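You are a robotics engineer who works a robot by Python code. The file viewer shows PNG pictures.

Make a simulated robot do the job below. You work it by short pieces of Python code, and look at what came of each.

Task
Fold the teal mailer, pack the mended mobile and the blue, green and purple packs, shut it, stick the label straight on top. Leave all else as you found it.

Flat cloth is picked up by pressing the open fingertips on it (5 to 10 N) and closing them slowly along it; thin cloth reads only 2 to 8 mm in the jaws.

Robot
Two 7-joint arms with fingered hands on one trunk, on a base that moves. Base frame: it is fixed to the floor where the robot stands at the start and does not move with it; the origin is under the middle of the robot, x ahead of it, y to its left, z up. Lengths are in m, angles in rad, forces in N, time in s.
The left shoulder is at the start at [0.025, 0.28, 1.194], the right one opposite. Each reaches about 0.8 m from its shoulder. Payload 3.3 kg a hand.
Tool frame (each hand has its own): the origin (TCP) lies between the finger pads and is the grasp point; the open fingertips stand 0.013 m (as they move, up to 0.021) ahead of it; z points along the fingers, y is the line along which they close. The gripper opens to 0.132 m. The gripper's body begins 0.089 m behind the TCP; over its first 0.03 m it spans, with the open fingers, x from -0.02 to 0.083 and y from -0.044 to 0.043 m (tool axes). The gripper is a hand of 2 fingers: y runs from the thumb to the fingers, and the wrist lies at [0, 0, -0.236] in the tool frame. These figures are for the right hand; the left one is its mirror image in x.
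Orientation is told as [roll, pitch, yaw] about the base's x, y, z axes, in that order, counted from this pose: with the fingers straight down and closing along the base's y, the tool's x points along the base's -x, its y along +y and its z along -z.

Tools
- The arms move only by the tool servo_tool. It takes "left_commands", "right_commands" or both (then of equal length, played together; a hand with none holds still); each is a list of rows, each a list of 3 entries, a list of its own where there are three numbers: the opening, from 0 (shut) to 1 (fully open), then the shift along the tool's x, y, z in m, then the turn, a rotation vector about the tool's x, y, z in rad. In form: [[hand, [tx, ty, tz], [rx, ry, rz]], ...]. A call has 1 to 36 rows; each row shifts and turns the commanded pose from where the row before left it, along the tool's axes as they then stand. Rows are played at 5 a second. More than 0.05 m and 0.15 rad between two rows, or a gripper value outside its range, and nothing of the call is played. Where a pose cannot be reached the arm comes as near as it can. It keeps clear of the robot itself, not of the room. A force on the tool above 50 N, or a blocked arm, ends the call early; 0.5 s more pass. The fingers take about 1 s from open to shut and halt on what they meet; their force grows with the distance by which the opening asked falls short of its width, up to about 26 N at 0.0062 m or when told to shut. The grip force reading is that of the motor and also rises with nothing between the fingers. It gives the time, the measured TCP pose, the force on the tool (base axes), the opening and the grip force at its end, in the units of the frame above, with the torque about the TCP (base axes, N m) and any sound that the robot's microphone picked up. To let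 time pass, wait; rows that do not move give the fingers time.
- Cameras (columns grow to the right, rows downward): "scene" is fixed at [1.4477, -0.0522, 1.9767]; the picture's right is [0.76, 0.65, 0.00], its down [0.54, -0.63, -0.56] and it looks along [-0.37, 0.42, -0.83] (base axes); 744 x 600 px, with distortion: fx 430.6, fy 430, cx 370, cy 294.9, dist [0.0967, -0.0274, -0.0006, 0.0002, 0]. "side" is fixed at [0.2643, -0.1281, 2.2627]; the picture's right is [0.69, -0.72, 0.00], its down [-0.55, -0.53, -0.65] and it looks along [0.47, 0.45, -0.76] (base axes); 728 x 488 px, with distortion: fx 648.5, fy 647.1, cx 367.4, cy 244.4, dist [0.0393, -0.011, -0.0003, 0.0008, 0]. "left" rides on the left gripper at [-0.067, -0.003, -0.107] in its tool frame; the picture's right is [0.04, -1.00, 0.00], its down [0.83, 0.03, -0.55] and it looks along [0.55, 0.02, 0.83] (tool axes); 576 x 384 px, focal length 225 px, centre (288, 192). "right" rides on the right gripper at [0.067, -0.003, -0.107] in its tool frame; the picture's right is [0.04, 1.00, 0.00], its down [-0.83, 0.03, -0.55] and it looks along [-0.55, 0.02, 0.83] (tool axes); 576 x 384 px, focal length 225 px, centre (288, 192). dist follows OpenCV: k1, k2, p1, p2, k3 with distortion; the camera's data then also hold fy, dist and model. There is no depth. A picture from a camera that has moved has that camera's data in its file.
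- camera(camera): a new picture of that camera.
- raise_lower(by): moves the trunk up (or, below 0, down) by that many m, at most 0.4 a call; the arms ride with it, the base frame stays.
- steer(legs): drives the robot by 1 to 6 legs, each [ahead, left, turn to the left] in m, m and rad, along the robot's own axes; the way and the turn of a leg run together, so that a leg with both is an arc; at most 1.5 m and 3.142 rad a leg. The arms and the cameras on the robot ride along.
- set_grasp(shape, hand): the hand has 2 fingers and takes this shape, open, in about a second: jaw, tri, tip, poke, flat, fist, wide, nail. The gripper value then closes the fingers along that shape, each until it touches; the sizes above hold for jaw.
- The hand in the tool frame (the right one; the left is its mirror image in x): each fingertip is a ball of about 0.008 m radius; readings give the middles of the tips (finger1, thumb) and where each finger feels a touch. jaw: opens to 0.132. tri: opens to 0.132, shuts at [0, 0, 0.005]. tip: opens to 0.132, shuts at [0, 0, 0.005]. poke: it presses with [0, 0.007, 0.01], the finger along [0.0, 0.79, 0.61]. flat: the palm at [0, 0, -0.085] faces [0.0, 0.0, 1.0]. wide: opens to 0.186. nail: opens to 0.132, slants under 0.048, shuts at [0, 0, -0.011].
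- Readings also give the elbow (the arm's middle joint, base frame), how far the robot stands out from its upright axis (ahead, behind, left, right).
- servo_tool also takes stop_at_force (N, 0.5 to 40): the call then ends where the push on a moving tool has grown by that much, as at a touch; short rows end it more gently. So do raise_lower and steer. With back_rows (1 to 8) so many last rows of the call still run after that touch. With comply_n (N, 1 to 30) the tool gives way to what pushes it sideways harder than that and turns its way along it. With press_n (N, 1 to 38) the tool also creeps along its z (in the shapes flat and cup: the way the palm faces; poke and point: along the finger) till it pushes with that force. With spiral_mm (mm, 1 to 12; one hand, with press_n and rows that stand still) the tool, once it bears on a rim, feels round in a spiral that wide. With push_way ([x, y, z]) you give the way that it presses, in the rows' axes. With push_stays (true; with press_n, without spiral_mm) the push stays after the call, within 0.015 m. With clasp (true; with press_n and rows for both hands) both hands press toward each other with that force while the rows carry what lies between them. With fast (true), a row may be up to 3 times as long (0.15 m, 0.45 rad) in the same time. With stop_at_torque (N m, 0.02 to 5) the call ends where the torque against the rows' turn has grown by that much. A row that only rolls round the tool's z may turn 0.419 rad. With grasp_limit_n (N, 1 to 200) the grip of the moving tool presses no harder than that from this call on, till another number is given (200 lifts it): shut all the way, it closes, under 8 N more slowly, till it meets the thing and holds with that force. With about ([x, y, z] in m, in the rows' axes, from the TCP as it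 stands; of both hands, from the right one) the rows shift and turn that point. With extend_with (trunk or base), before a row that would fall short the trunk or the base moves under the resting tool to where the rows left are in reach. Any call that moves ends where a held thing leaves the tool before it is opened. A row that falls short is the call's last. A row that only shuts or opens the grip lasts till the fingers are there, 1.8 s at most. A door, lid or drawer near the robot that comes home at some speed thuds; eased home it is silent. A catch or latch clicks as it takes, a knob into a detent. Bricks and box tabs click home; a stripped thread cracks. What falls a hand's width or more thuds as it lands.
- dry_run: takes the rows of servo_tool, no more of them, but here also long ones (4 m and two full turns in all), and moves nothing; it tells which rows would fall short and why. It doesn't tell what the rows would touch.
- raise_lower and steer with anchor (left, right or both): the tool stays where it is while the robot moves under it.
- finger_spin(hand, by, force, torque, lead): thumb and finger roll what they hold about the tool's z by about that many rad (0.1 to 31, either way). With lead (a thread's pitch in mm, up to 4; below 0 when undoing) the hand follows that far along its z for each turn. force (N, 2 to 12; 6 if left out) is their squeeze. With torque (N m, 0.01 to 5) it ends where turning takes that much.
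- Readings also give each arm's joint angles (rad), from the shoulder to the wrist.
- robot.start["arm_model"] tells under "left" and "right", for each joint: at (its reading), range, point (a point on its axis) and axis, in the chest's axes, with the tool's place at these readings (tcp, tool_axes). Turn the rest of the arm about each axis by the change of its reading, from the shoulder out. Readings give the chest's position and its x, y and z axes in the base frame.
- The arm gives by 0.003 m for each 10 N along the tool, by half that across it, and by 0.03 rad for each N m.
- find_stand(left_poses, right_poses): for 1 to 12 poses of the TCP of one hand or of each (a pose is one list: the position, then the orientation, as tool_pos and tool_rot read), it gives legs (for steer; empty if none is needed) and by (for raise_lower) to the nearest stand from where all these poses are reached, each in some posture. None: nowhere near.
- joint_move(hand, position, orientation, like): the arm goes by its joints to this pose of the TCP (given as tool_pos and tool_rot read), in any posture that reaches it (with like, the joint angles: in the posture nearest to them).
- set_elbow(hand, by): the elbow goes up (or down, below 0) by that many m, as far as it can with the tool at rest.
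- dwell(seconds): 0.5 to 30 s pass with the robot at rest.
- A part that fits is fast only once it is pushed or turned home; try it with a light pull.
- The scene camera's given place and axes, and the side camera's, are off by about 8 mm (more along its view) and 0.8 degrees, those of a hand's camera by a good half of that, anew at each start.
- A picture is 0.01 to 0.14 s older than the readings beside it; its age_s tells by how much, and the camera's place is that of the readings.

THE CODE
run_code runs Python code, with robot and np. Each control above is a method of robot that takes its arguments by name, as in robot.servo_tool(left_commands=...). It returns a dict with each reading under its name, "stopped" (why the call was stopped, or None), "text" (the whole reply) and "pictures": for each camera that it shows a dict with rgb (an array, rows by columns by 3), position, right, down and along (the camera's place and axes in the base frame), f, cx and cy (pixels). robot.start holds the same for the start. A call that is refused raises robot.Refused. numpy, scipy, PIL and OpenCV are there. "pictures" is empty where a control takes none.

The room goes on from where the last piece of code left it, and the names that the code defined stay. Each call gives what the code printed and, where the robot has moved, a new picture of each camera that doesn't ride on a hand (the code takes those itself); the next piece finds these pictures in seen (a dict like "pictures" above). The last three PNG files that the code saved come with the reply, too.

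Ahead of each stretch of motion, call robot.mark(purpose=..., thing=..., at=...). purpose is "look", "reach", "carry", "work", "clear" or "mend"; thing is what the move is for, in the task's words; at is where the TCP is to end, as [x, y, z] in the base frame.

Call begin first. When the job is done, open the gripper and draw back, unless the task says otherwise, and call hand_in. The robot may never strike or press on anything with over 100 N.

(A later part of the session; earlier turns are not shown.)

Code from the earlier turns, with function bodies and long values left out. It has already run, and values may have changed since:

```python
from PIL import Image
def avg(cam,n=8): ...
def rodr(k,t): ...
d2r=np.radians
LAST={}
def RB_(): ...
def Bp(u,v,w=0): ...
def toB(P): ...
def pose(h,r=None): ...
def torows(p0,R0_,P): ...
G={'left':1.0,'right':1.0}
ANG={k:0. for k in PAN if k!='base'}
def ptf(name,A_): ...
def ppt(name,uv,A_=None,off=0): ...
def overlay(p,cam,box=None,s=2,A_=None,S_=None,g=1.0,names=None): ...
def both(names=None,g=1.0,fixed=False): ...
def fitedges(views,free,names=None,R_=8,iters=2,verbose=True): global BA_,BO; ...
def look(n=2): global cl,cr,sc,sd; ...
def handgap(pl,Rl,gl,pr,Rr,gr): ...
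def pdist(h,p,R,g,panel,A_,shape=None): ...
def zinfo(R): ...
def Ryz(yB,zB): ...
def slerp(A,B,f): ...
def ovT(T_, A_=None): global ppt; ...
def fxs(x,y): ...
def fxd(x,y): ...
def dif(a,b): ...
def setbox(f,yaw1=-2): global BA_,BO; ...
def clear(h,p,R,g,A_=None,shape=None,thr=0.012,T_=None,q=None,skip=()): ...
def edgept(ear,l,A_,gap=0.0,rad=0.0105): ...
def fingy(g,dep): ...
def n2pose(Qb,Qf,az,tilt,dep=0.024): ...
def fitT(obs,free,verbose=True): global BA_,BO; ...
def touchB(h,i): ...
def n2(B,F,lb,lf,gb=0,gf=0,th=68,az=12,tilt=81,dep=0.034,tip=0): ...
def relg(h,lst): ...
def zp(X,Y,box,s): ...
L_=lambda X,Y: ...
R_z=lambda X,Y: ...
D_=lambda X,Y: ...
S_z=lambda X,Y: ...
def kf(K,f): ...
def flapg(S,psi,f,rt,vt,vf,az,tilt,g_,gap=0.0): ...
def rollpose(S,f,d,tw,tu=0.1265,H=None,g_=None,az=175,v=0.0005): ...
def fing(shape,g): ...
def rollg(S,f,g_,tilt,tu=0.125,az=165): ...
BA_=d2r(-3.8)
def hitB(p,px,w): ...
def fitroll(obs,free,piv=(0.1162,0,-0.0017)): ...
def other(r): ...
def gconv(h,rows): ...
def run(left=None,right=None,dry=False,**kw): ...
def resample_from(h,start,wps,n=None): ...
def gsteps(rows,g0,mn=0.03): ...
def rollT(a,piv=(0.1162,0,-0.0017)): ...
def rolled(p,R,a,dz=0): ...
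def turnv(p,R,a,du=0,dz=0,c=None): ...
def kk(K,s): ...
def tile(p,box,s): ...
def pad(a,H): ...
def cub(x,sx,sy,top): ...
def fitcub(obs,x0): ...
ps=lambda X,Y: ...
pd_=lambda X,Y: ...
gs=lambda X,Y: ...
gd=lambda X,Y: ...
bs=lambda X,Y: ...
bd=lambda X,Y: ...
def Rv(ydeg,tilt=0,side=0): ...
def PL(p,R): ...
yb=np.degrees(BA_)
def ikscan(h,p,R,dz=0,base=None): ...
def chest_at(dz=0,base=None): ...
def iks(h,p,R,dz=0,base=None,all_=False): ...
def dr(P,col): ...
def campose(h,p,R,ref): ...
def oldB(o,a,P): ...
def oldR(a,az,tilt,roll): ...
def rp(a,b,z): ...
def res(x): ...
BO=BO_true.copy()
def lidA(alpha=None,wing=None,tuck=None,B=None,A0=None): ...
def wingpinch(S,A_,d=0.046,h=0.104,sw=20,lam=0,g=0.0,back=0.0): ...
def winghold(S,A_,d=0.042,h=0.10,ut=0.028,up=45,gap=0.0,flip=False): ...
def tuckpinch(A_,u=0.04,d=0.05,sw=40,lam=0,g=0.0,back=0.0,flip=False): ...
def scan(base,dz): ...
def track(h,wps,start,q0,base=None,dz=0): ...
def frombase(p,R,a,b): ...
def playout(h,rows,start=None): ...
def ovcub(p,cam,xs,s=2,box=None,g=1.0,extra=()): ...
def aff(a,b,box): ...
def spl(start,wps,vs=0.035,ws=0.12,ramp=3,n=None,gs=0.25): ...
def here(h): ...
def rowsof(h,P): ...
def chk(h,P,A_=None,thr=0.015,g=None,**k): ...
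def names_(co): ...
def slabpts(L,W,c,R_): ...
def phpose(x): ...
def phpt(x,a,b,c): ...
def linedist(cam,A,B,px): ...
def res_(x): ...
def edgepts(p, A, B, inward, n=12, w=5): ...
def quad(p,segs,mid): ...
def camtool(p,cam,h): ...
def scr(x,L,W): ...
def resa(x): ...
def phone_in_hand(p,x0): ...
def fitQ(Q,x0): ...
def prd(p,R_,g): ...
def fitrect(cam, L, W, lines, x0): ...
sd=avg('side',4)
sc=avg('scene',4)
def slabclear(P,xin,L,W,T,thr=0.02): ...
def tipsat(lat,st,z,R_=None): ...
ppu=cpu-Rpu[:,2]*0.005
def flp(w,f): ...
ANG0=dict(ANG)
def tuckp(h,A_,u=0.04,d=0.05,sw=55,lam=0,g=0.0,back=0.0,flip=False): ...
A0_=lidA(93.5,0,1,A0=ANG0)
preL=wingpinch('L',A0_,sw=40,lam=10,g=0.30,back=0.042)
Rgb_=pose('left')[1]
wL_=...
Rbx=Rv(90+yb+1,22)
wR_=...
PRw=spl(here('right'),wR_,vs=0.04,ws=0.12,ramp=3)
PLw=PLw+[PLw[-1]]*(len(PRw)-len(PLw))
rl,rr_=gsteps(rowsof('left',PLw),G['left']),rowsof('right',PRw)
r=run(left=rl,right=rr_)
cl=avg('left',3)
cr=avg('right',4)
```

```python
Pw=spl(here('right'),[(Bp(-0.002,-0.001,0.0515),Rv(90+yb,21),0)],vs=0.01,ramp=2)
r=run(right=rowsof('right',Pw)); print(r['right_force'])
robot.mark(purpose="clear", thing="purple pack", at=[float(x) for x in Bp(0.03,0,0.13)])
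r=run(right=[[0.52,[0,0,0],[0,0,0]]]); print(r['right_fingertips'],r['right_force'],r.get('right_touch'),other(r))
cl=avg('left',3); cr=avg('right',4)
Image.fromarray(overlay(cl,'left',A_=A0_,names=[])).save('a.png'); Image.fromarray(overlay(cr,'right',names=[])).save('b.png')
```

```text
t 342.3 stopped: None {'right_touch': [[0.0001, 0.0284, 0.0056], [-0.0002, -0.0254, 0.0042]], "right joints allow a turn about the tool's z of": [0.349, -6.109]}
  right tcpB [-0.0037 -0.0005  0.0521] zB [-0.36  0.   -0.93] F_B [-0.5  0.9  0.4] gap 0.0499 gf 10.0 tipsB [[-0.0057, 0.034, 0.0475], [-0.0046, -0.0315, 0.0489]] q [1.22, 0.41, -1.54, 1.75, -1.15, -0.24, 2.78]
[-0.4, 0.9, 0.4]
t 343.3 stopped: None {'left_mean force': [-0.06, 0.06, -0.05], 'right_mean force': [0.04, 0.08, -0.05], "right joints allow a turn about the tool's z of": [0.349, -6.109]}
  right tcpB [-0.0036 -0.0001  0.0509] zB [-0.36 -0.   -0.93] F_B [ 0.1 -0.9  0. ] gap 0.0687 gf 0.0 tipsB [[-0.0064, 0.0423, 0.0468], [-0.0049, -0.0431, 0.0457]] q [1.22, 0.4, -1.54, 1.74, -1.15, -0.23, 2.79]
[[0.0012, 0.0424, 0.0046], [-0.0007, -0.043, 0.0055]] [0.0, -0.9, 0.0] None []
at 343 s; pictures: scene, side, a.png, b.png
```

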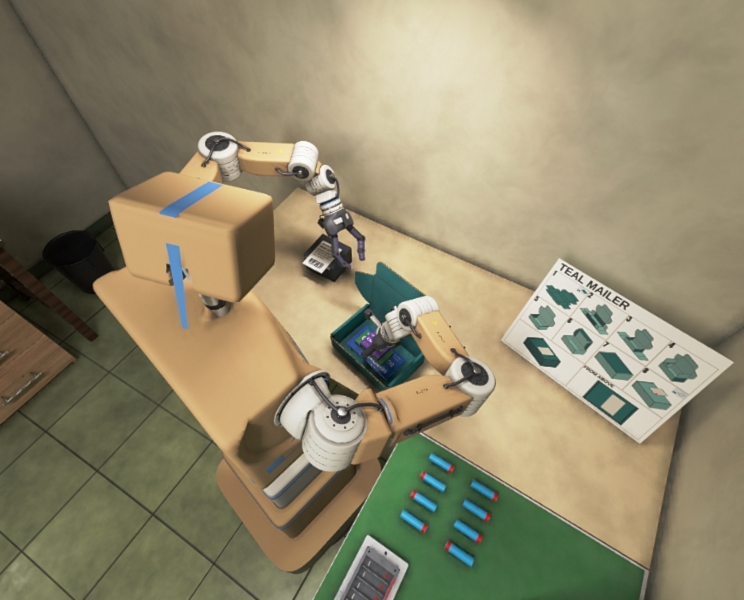

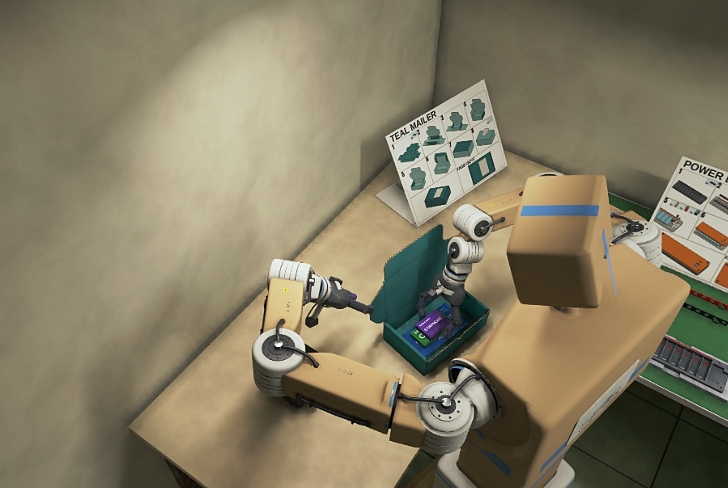

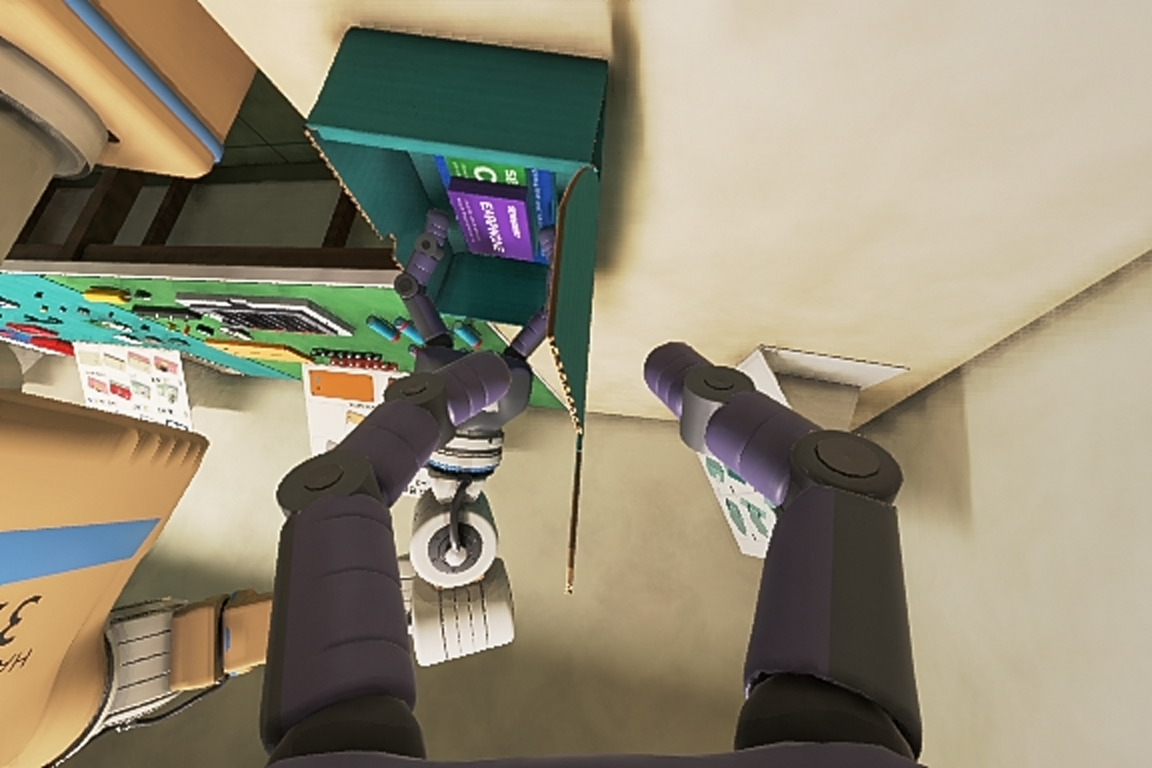

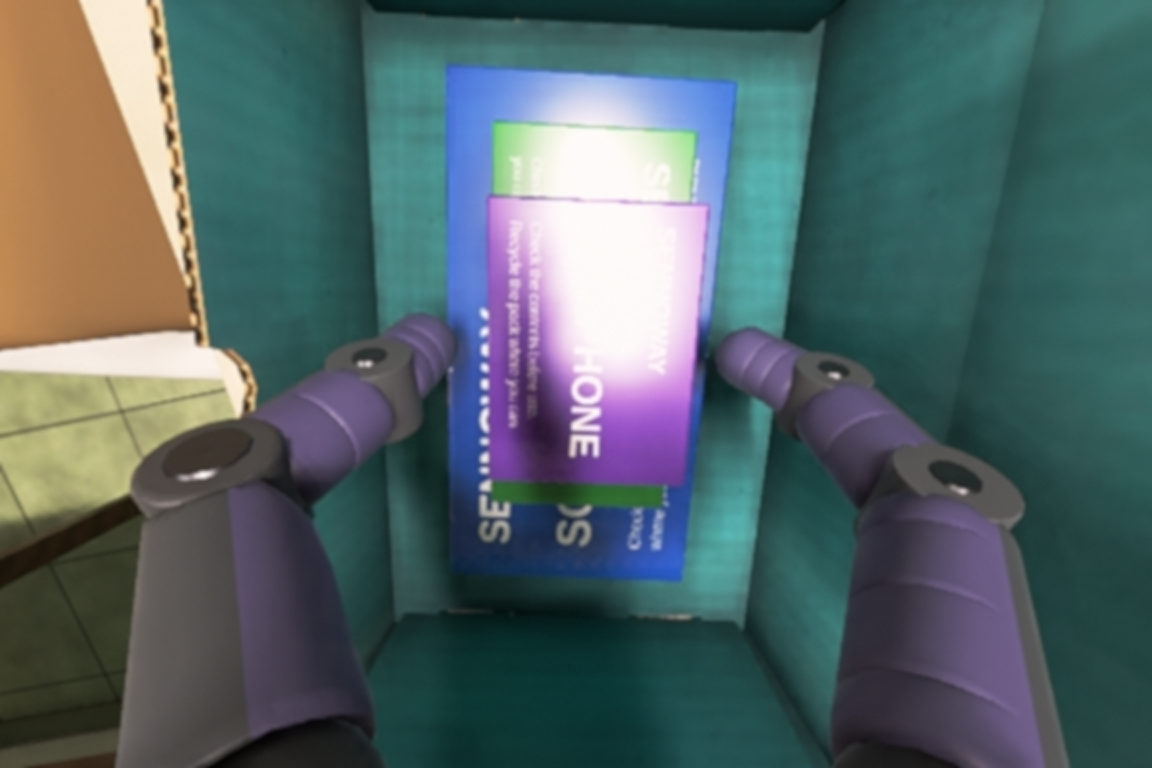

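```python
preR=wingpinch('R',A0_,sw=40,lam=10,g=0.30,back=0.042)
Rc_=pose('right')[1]; Rz_=lambda a: rodr(np.array([0,0,1.]),a)
def Rmix(f,s): return slerp(Rc_,preR[1]@Rz_(np.pi),f)@Rz_(-np.pi*s)
wR_=[(Bp(0.008,-0.001,0.10),Rmix(0.05,0.0),0.52),(Bp(0.06,-0.008,0.15),Rmix(0.3,0.2),0.42),(Bp(0.13,-0.004,0.195),Rmix(0.6,0.47),0.30),(Bp(0.195,0.04,0.228),Rmix(0.9,0.78),0.30),preR]
PRw=spl(here('right'),wR_,vs=0.03,ws=0.14,ramp=2); print(len(PRw)); chk('right',PRw,A0_,thr=0.015,skip=('base',))
rr_=gsteps(rowsof('right',PRw),G['right']); print(max(np.linalg.norm(x[2]) for x in rr_))
rr=run(right=rr_,dry=True); track('right',wR_,pose('right'),LAST['right_joint angles'])
```

```text
26
0.13715045873139922
DRY 26 every row is in reach
right fingertips at the last pose, as now bent (base frame): [[1.263, 0.448, 1.034], [1.257, 0.532, 1.018]]
maxerr 0.0 minmargin 0.10 end [1.83, 0.53, -2.28, 1.0, -0.95, 1.21, -0.97] maxstep 0.14
at 343 s; pictures: scene, side
```

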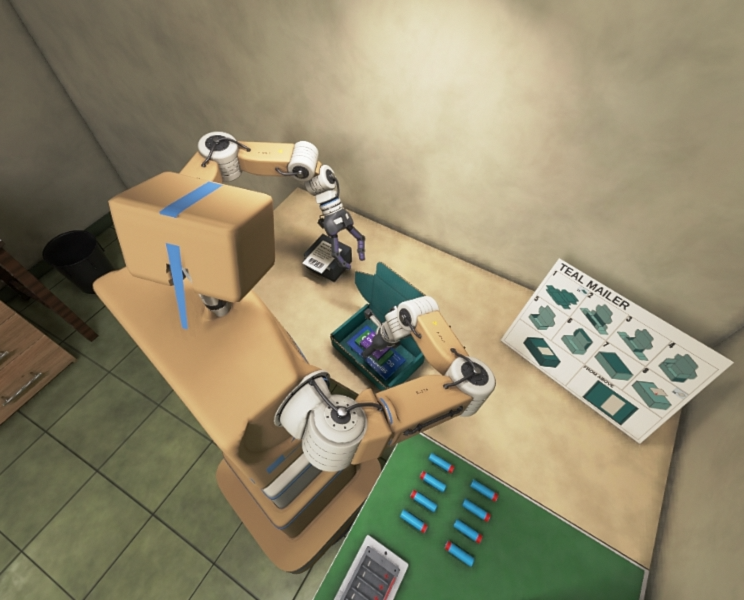

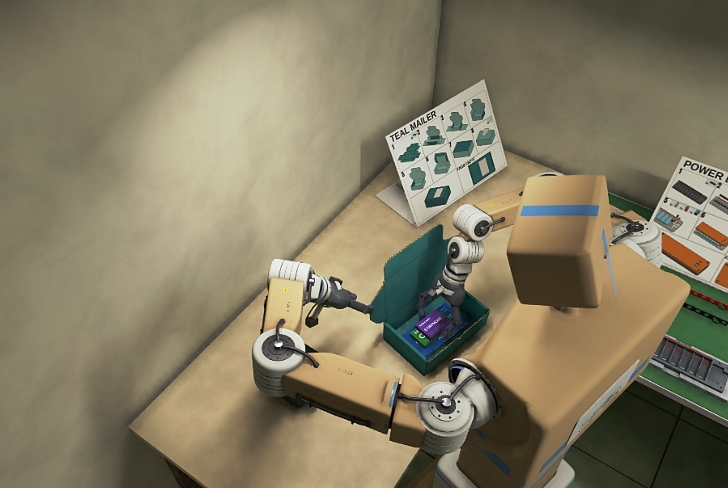

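```python
robot.mark(purpose="reach", thing="teal mailer's lid wings", at=[float(x) for x in wingpinch('R',A0_,sw=40,lam=10)[0]])
r=run(right=rr_); print(other(r))
V=look(4)
Image.fromarray(overlay(cl,'left',A_=A0_,names=['base','B','lid','wL','tuck'])).save('a.png'); Image.fromarray(overlay(cr,'right',A_=A0_,names=['base','B','lid','wR','tuck'])).save('b.png')
Image.fromarray(np.hstack([overlay(sc,'scene',(310,215,510,425),4,A_=A0_,names=['base','F','B','lid','wL','wR','tuck']),overlay(sd,'side',(330,185,530,395),4,A_=A0_,names=['base','F','B','lid','wL','wR','tuck'])])).save('c.png')
```

```text
t 349.7 stopped: None {"right joints allow a turn about the tool's z of": [4.363, -2.443]}
  right tcpB [0.1774 0.101  0.2073] zB [-0.62 -0.24 -0.74] F_B [-0.2  0.1 -0.1] gap 0.0393 gf 0.2 tipsB [[0.1783, 0.0736, 0.2088], [0.1706, 0.1273, 0.1979]] q [1.83, 0.55, -2.23, 1.03, -0.99, 1.17, -1.0]
[]
at 350 s; pictures: scene, side, a.png, b.png, c.png
```

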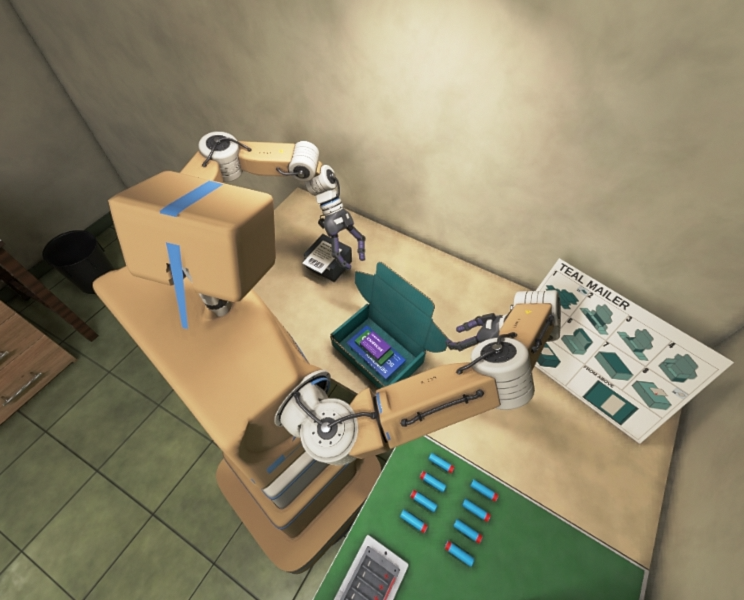

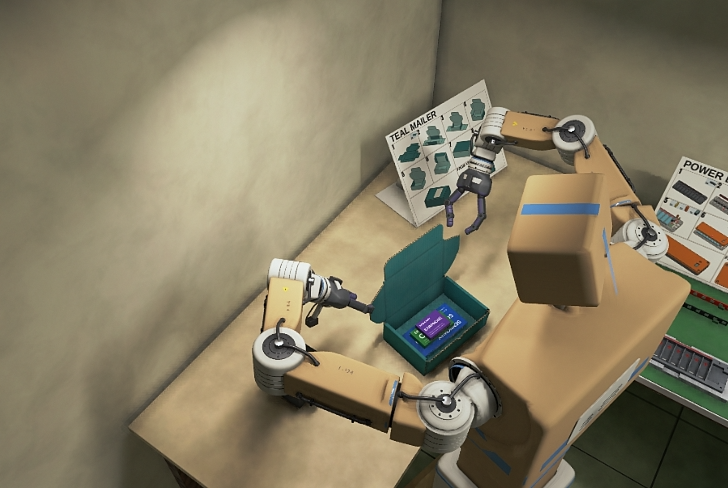

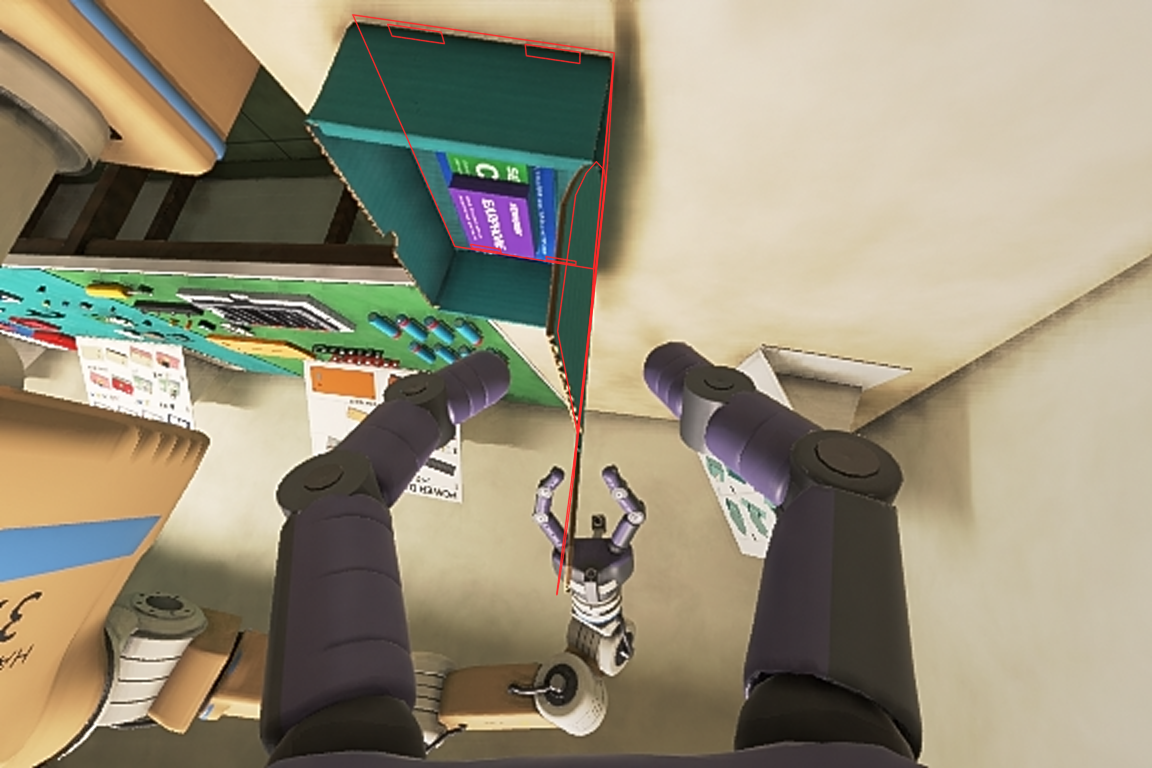

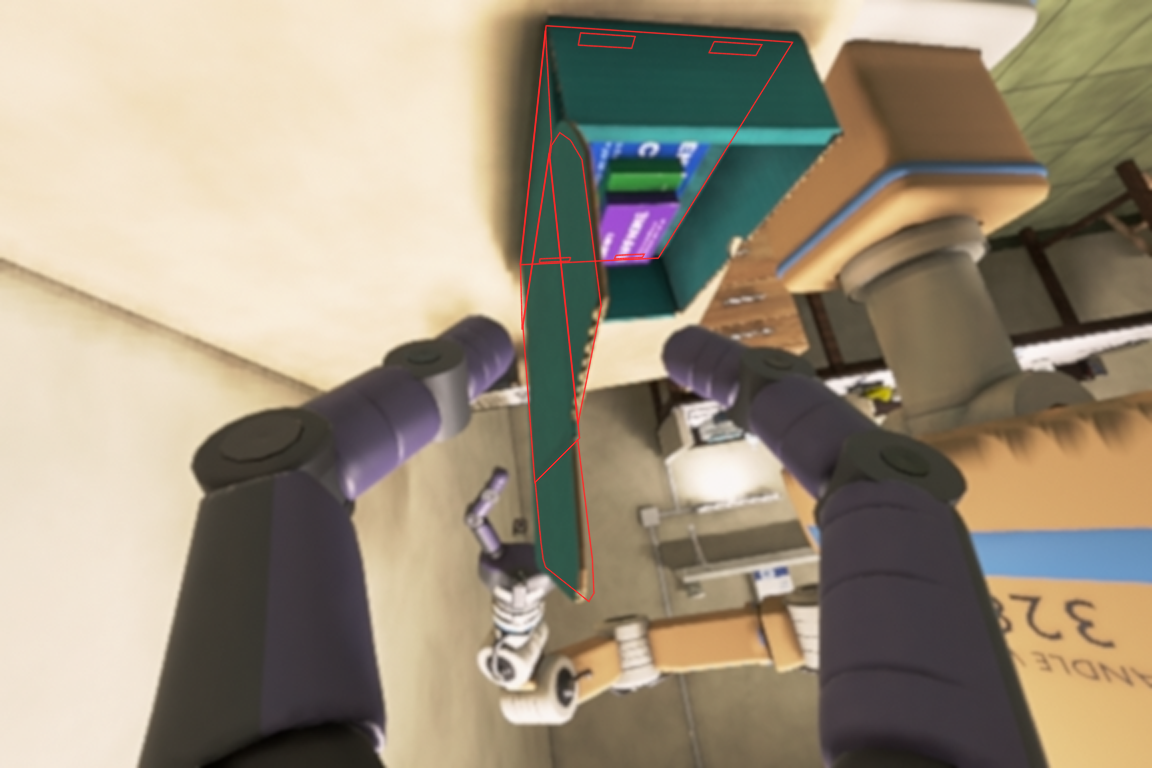

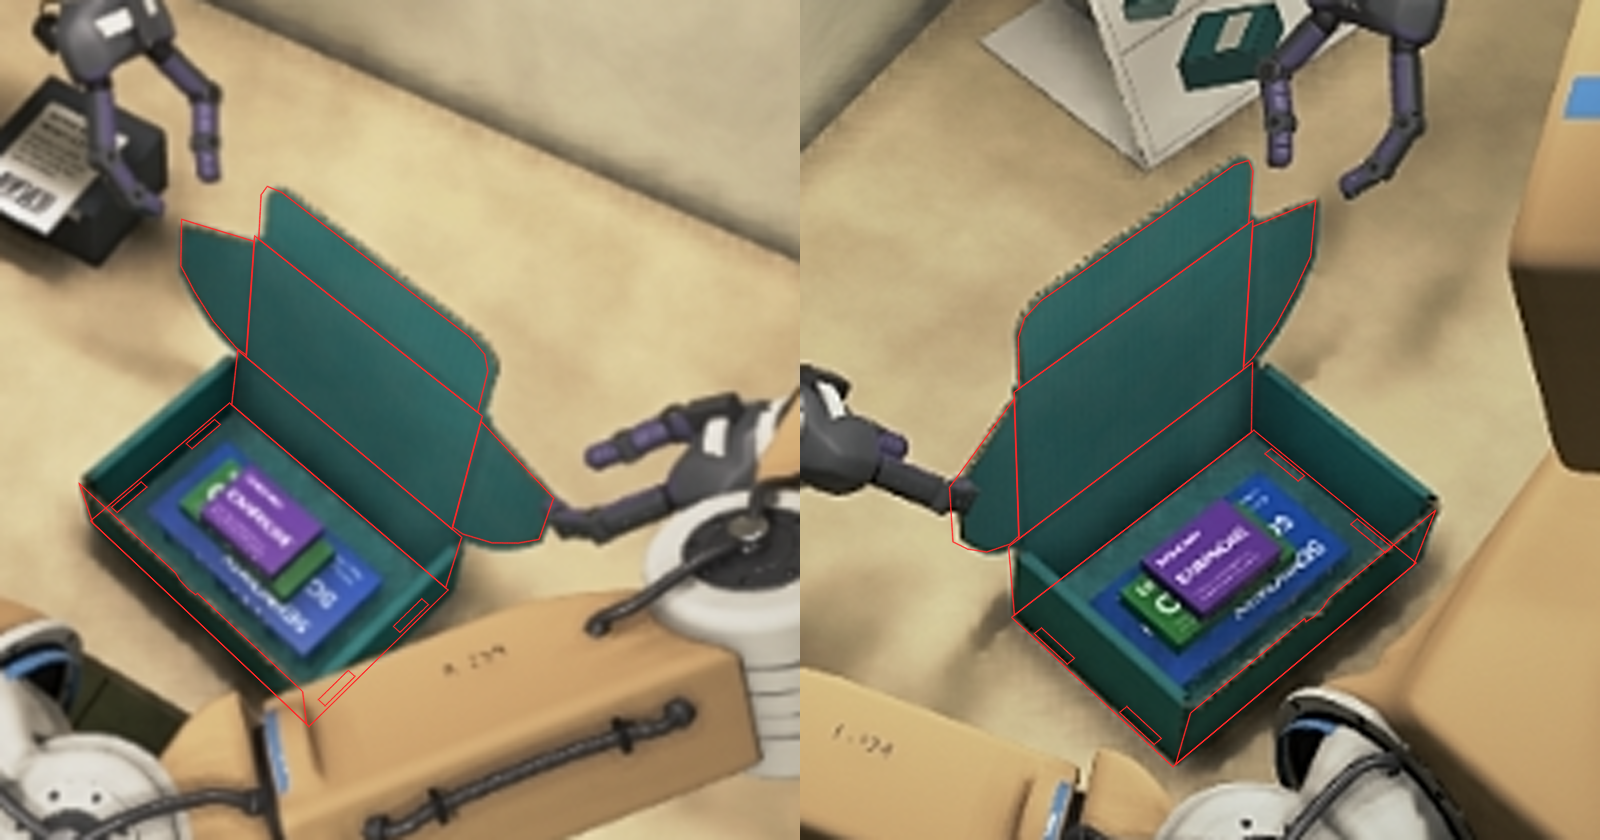

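```python
BO_sv,BA_sv=BO.copy(),BA_
ANG.update(A0_)
fitedges(V,['x','y','yaw','B','lid','wL','wR','tuck','F'],names=['F','B','lid','wL','wR','tuck'],iters=3)
Image.fromarray(overlay(cl,'left',names=['base','F','B','lid','wL','tuck'])).save('a.png'); Image.fromarray(overlay(cr,'right',names=['base','F','B','lid','wR','tuck'])).save('b.png')
print(180-ANG['B']-ANG['lid'])
```

```text
n [85, 86, 13, 77] rms 0.74 [1.0809 0.4006 0.821 ] -4.37 {'B': np.float64(83.6), 'lid': np.float64(0.4), 'wL': np.float64(13.4), 'wR': np.float64(-1.2), 'tuck': np.float64(1.5), 'F': np.float64(88.9)}
96.0150382218023
at 350 s; pictures: a.png, b.png
```

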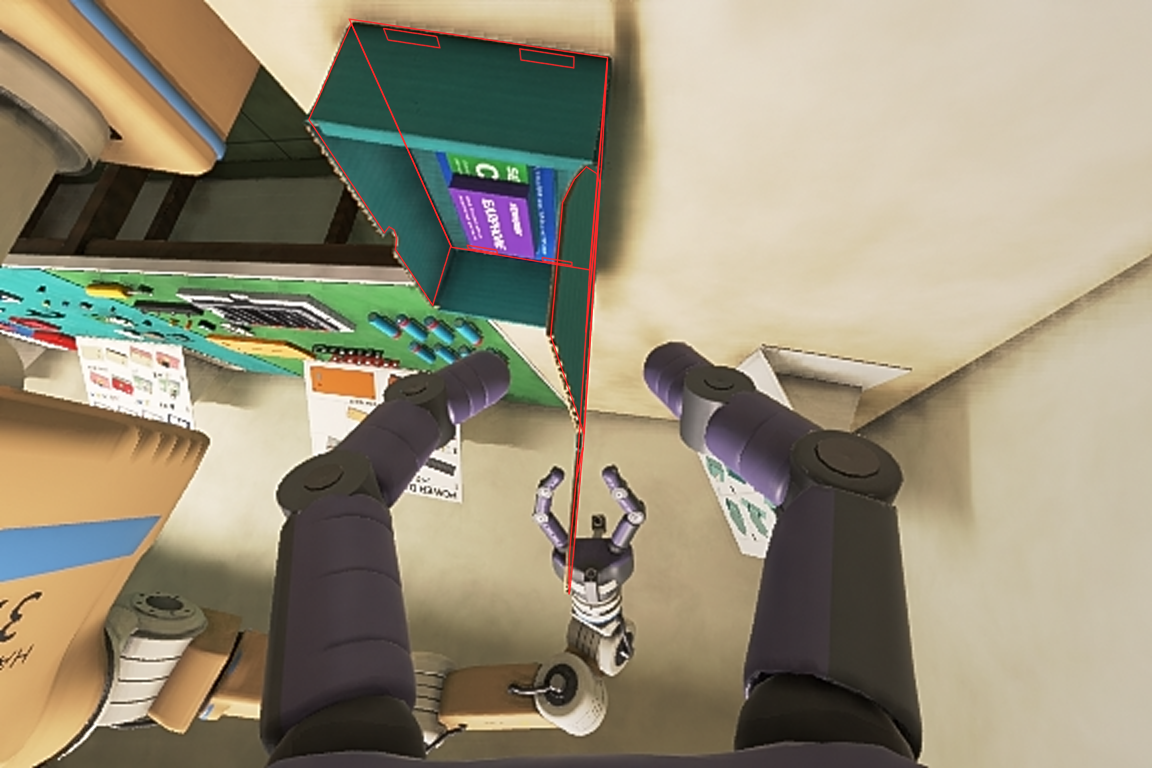

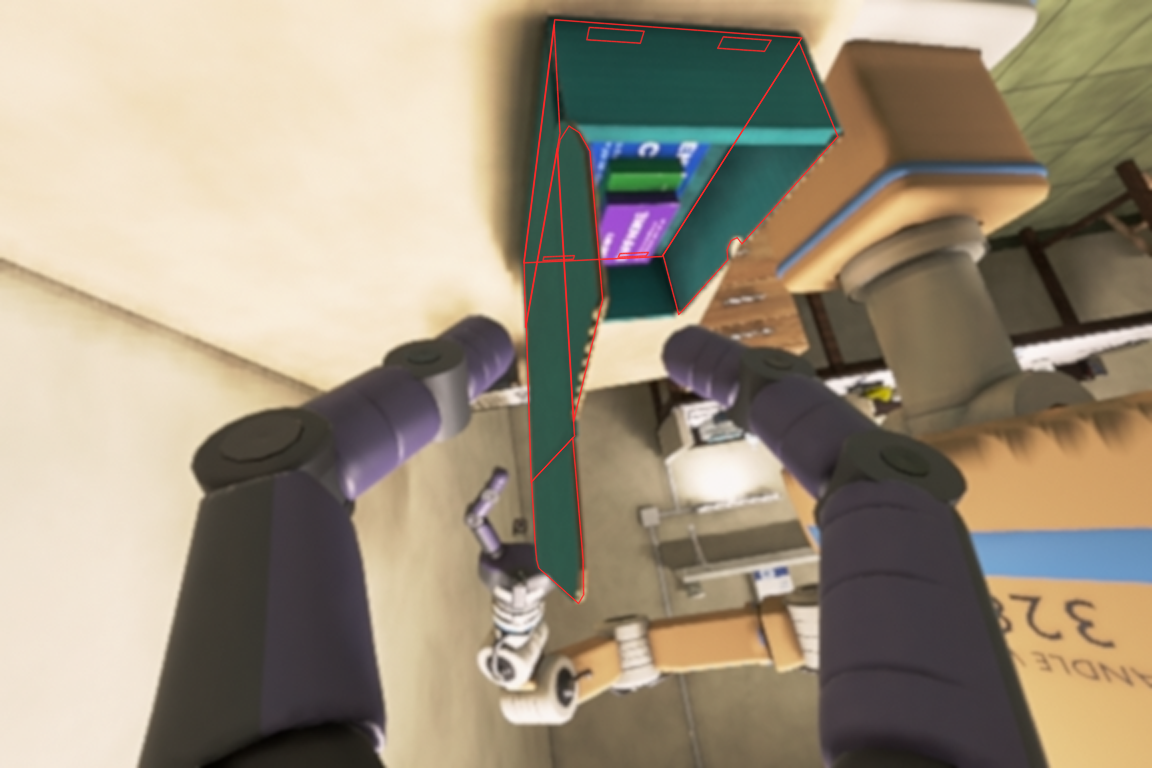

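```python
yb=np.degrees(BA_); ANG1=dict(ANG)
def wpinch(S,A_,sw,lead=0,lam=0,g=0.0,back=0.0,d=0.046,hh=0.104):
    sg=1 if S=='R' else -1; Rw,_=ptf('w'+S,A_); ed,eh,n=Rw[:,0]*sg,Rw[:,1],Rw[:,2]
    ed,n=ed*np.cos(d2r(lead))+n*np.sin(d2r(lead)),n*np.cos(d2r(lead))-ed*np.sin(d2r(lead))
    b=eh*np.cos(d2r(sw))+ed*np.sin(d2r(sw)); y=n*np.cos(d2r(lam))+b*np.sin(d2r(lam)); b=b*np.cos(d2r(lam))-n*np.sin(d2r(lam))
    R_=RB_()@np.c_[np.cross(y,-b),y,-b]; c=Bp(*ppt('w'+S,(sg*(0.103+d),0.145+hh),A_,-0.00085)[0])
    return c-R_[:,2]*(0.004+back),R_,g
def AA(al,wl,wr,tk=None):
    A_=lidA(al,None,tk,A0=ANG1); A_['wL']=wl; A_['wR']=wr; return A_
al0=180-ANG1['B']-ANG1['lid']
SCH_W=[(al0,13.4,-1.2,40,4,10,6),(95.5,15,6,39,14,24,5),(95,20,18,37,17,24,5),(94,36,36,34,13,15,6),(92,70,70,27,0,0,8),(90,100,100,20,-12,-12,10)]
for al,wl,wr,sw,ll,lr,lam in SCH_W:
    A_=AA(al,wl,wr)
    for S,h,ld in(('L','left',ll),('R','right',lr)):
        w=wpinch(S,A_,sw,ld,lam); print(h,wl,wr,toB(w[0]).round(3),zinfo(w[1]),clear(h,w[0],w[1],0.03,A_,thr=0.014,skip=('w'+S,)),'own',round(pdist(h,w[0],w[1],0.02,'w'+S,A_)[0]*1000),pdist(h,w[0],w[1],0.02,'w'+S,A_)[1])
WL=[wpinch('L',AA(*s[:3]),s[3],s[4],s[6]) for s in SCH_W]; WR=[wpinch('R',AA(*s[:3]),s[3],s[5],s[6]) for s in SCH_W]
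track('left',WL,pose('left'),LAST['left_joint angles']); track('right',WR,pose('right'),LAST['right_joint angles'])
print(handgap(WL[-1][0],WL[-1][1],0.3,WR[-1][0],WR[-1][1],0.3))
PLw=spl(here('left'),[(WL[0][0],WL[0][1],0.30)],vs=0.016,ramp=2,n=5); PRw=spl(here('right'),[(WR[0][0],WR[0][1],0.30)],vs=0.016,ramp=2,n=5)
chk('left',PLw,ANG1,thr=0.012); chk('right',PRw,ANG1,thr=0.012)
run(left=rowsof('left',PLw+WL[1:]),right=rowsof('right',PRw+WR[1:]),dry=True)
```

```text
left 13.4 -1.2 [-0.151  0.083  0.178] az 0 tilt 39 {} own 0 ttip
right 13.4 -1.2 [0.152 0.095 0.177] az -172 tilt 40 {} own 0 ftip
left 15 6 [-0.15   0.08   0.178] az 14 tilt 37 {} own 0 ftip
right 15 6 [0.151 0.087 0.178] az 164 tilt 37 {} own -1 ftip
left 20 18 [-0.149  0.075  0.179] az 22 tilt 35 {} own 0 ftip
right 20 18 [0.149 0.077 0.179] az 152 tilt 34 {} own -1 ftip
left 36 36 [-0.142  0.062  0.18 ] az 33 tilt 32 {} own 0 ftip
right 36 36 [0.142 0.062 0.18 ] az 144 tilt 32 {} own 0 ftip
left 70 70 [-0.121  0.041  0.18 ] az 50 tilt 26 {} own 0 ttip
right 70 70 [0.121 0.041 0.18 ] az 129 tilt 26 {} own 0 ttip
left 100 100 [-0.097  0.035  0.178] az 60 tilt 22 {} own -1 ttip
right 100 100 [0.097 0.035 0.178] az 119 tilt 22 {} own -1 ttip
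maxerr 0.0 minmargin 0.41 end [1.96, 0.01, -1.97, 1.96, -1.01, -0.17, 1.87] maxstep 0.18
maxerr 0.0 minmargin 0.23 end [1.96, 0.54, -2.02, 2.26, -1.02, -0.26, 1.58] maxstep 0.17
('f2', 'f2', 95)
DRY 10 every row is in reach
left fingertips at the last pose, as now bent (base frame): [[1.015, 0.44, 0.999], [0.96, 0.45, 0.99]]
right fingertips at the last pose, as now bent (base frame): [[1.153, 0.428, 1.001], [1.207, 0.429, 0.992]]
at 350 s; pictures: scene, side
```

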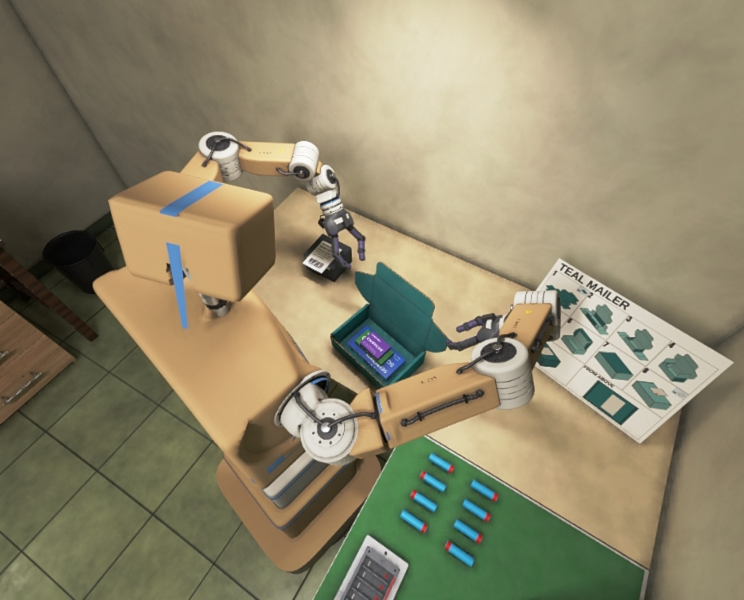

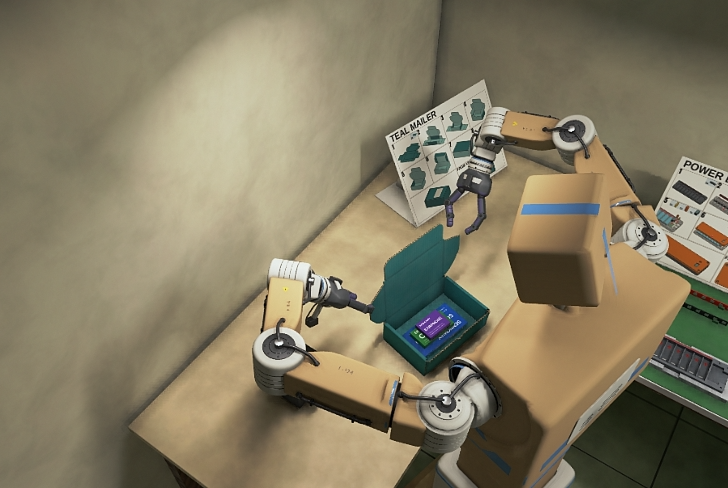

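```python
SCH_W=[(al0,13.4,-1.2,40,3,10,2),(95.5,15,6,39,12,25,0),(95,20,18,37,15,24,0),(94,36,36,34,11,13,2),(92,70,70,27,0,0,6),(90,100,100,20,-11,-11,9)]
WL=[wpinch('L',AA(*s[:3]),s[3],s[4],s[6]) for s in SCH_W]; WR=[wpinch('R',AA(*s[:3]),s[3],s[5],s[6]) for s in SCH_W]
PLw=spl(here('left'),[(WL[0][0],WL[0][1],0.30)],vs=0.016,ramp=2,n=5); PRw=spl(here('right'),[(WR[0][0],WR[0][1],0.30)],vs=0.016,ramp=2,n=5)
rl=rowsof('left',PLw)+[[0.0,[0,0,0],[0,0,0]]]; rr_=rowsof('right',PRw)+[[0.0,[0,0,0],[0,0,0]]]
r=run(left=rl,right=rr_,grasp_limit_n=16); print(r['left_fingertips'],r['right_fingertips'],other(r))
V=look(3); both()
```

```text
t 354.0 stopped: None {'left_touch': [[-0.0006, 0.0032, 0.0051], [-0.0005, 0.0, 0.0035]], 'right_touch': [[-0.0007, 0.0032, 0.0051], [0.0013, -0.0008, 0.0032]], "left joints allow a turn about the tool's z of": [3.142, -3.316], "right joints allow a turn about the tool's z of": [3.84, -2.618]}
  left tcpB [-0.1501  0.0827  0.1785] zB [ 0.62  0.06 -0.78] F_B [ 3.2  0.4 -0.1] gap 0.0 gf 15.9 tipsB [[-0.1446, 0.0755, 0.1761], [-0.1489, 0.0889, 0.1745]] q [1.53, 0.63, -1.63, 1.75, -0.85, 0.17, -0.11]
  right tcpB [0.1516 0.0928 0.1776] zB [-0.64 -0.02 -0.76] F_B [-4.4 -0.1  0.3] gap 0.0002 gf 16.0 tipsB [[0.1472, 0.0849, 0.1754], [0.1497, 0.0984, 0.173]] q [1.65, 0.87, -1.82, 1.52, -0.9, 0.6, -0.59]
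[[0.0006, 0.008, 0.0048], [0.0002, -0.0061, 0.0043]] [[-0.0005, 0.0081, 0.0046], [0.0005, -0.0058, 0.0046]] []
at 354 s; pictures: scene, side, hl.png, hr.png
```

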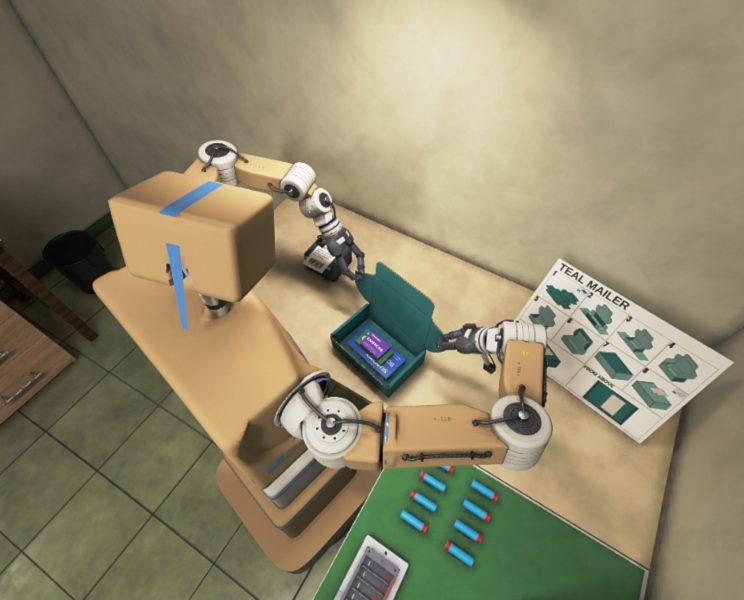

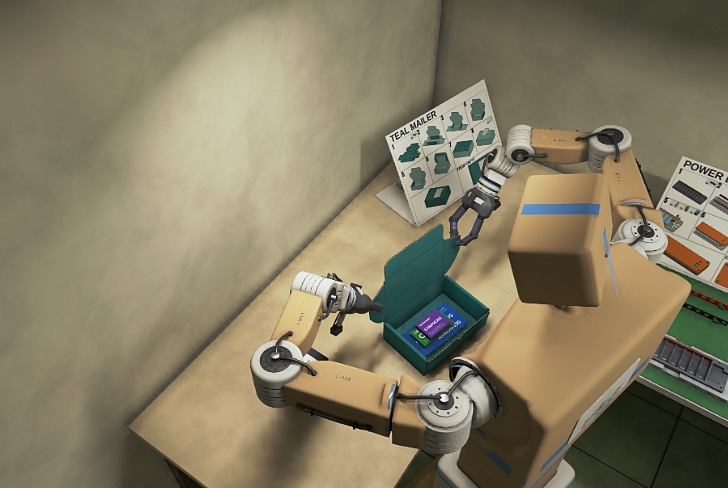

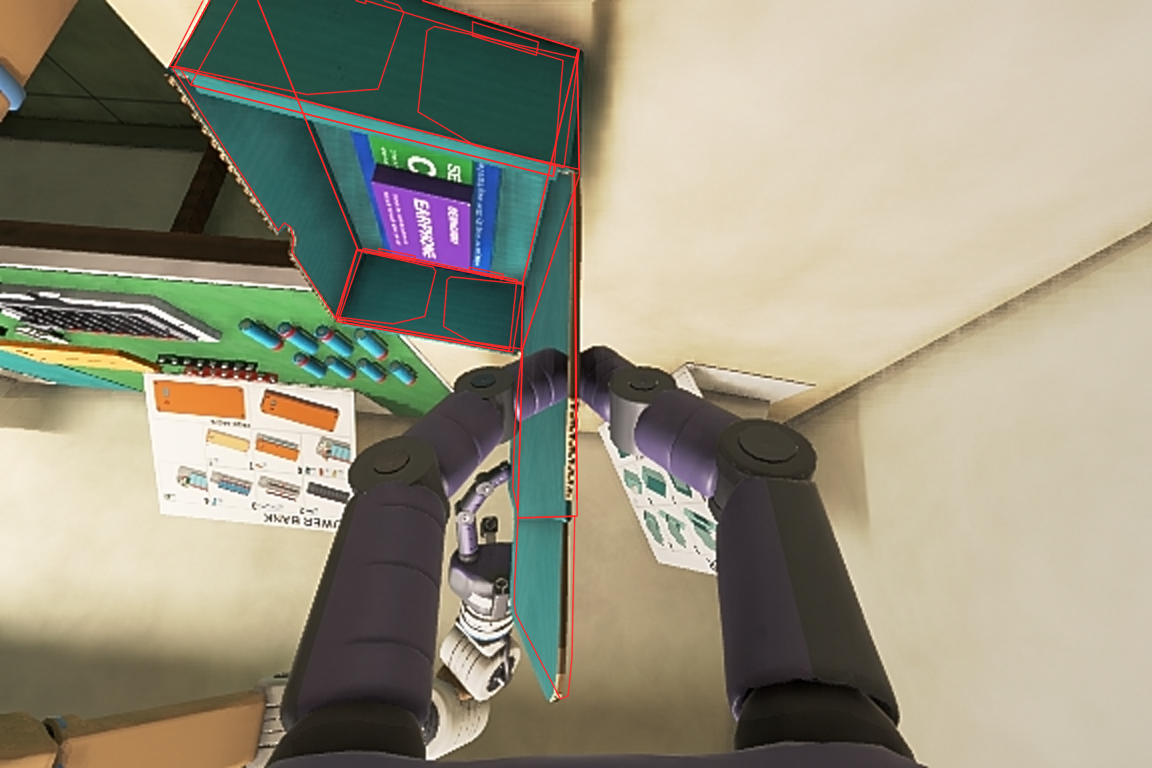

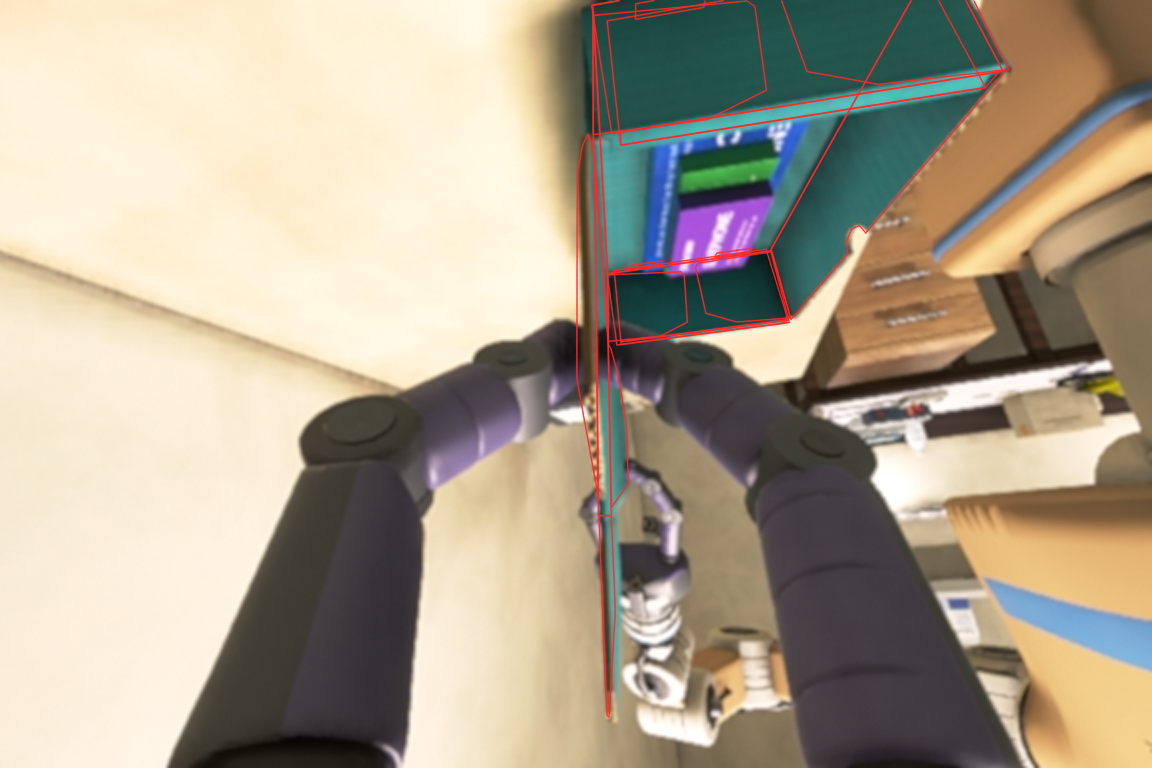

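```python
robot.mark(purpose="work", thing="teal mailer's lid wings", at=[float(x) for x in WR[-1][0]])
def sched_at(SCH_,x):
    S_=np.array(SCH_); return np.array([np.interp(x,np.arange(len(S_)),S_[:,j]) for j in range(S_.shape[1])])
def wposes(xs,g=0.0):
    L_,R_=[],[]
    for x_ in xs:
        s=sched_at(SCH_W,x_); A_=AA(*s[:3]); L_.append(wpinch('L',A_,s[3],s[4],s[6],g)); R_.append(wpinch('R',A_,s[3],s[5],s[6],g))
    return L_,R_
xs=[0.3,0.65,1.0,1.5,2.0,2.5,3.0]
PLw,PRw=wposes(xs)
rl,rr_=torows(WL[0][0],WL[0][1],PLw),torows(WR[0][0],WR[0][1],PRw); print(np.round([np.linalg.norm(x[2]) for x in rr_],2))
r=run(left=rl,right=rr_); print(other(r))
ANG.update(AA(94,36,36)); V=look(3); both(names=['base','F','B','lid','wL','wR','tuck'])
```

```text
[0.12 0.14 0.14 0.1  0.1  0.06 0.06]
t 355.9 stopped: None {'left_touch': [[0.0016, 0.0023, 0.0047], [-0.0011, -0.0002, 0.0045]], 'right_touch': [[-0.0016, 0.0017, 0.0063], [0.0022, -0.0028, 0.0028]], "left joints allow a turn about the tool's z of": [3.84, -2.269], "right joints allow a turn about the tool's z of": [2.618, -3.316]}
  left tcpB [-0.1436  0.0622  0.18  ] zB [ 0.41  0.34 -0.85] F_B [-2.5  0.6 -0.1] gap 0.0 gf 16.3 tipsB [[-0.1365, 0.0588, 0.1761], [-0.1461, 0.0692, 0.1749]] q [1.62, 0.5, -1.64, 2.09, -1.07, -0.35, 0.77]
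  right tcpB [0.145  0.0599 0.1803] zB [-0.4   0.34 -0.85] F_B [ 3.   0.  -0.9] gap 0.0002 gf 15.9 tipsB [[0.1388, 0.0557, 0.1778], [0.1492, 0.067, 0.1756]] q [1.64, 1.03, -1.67, 2.2, -0.98, -0.17, 0.39]
[]
at 356 s; pictures: scene, side, hl.png, hr.png
```

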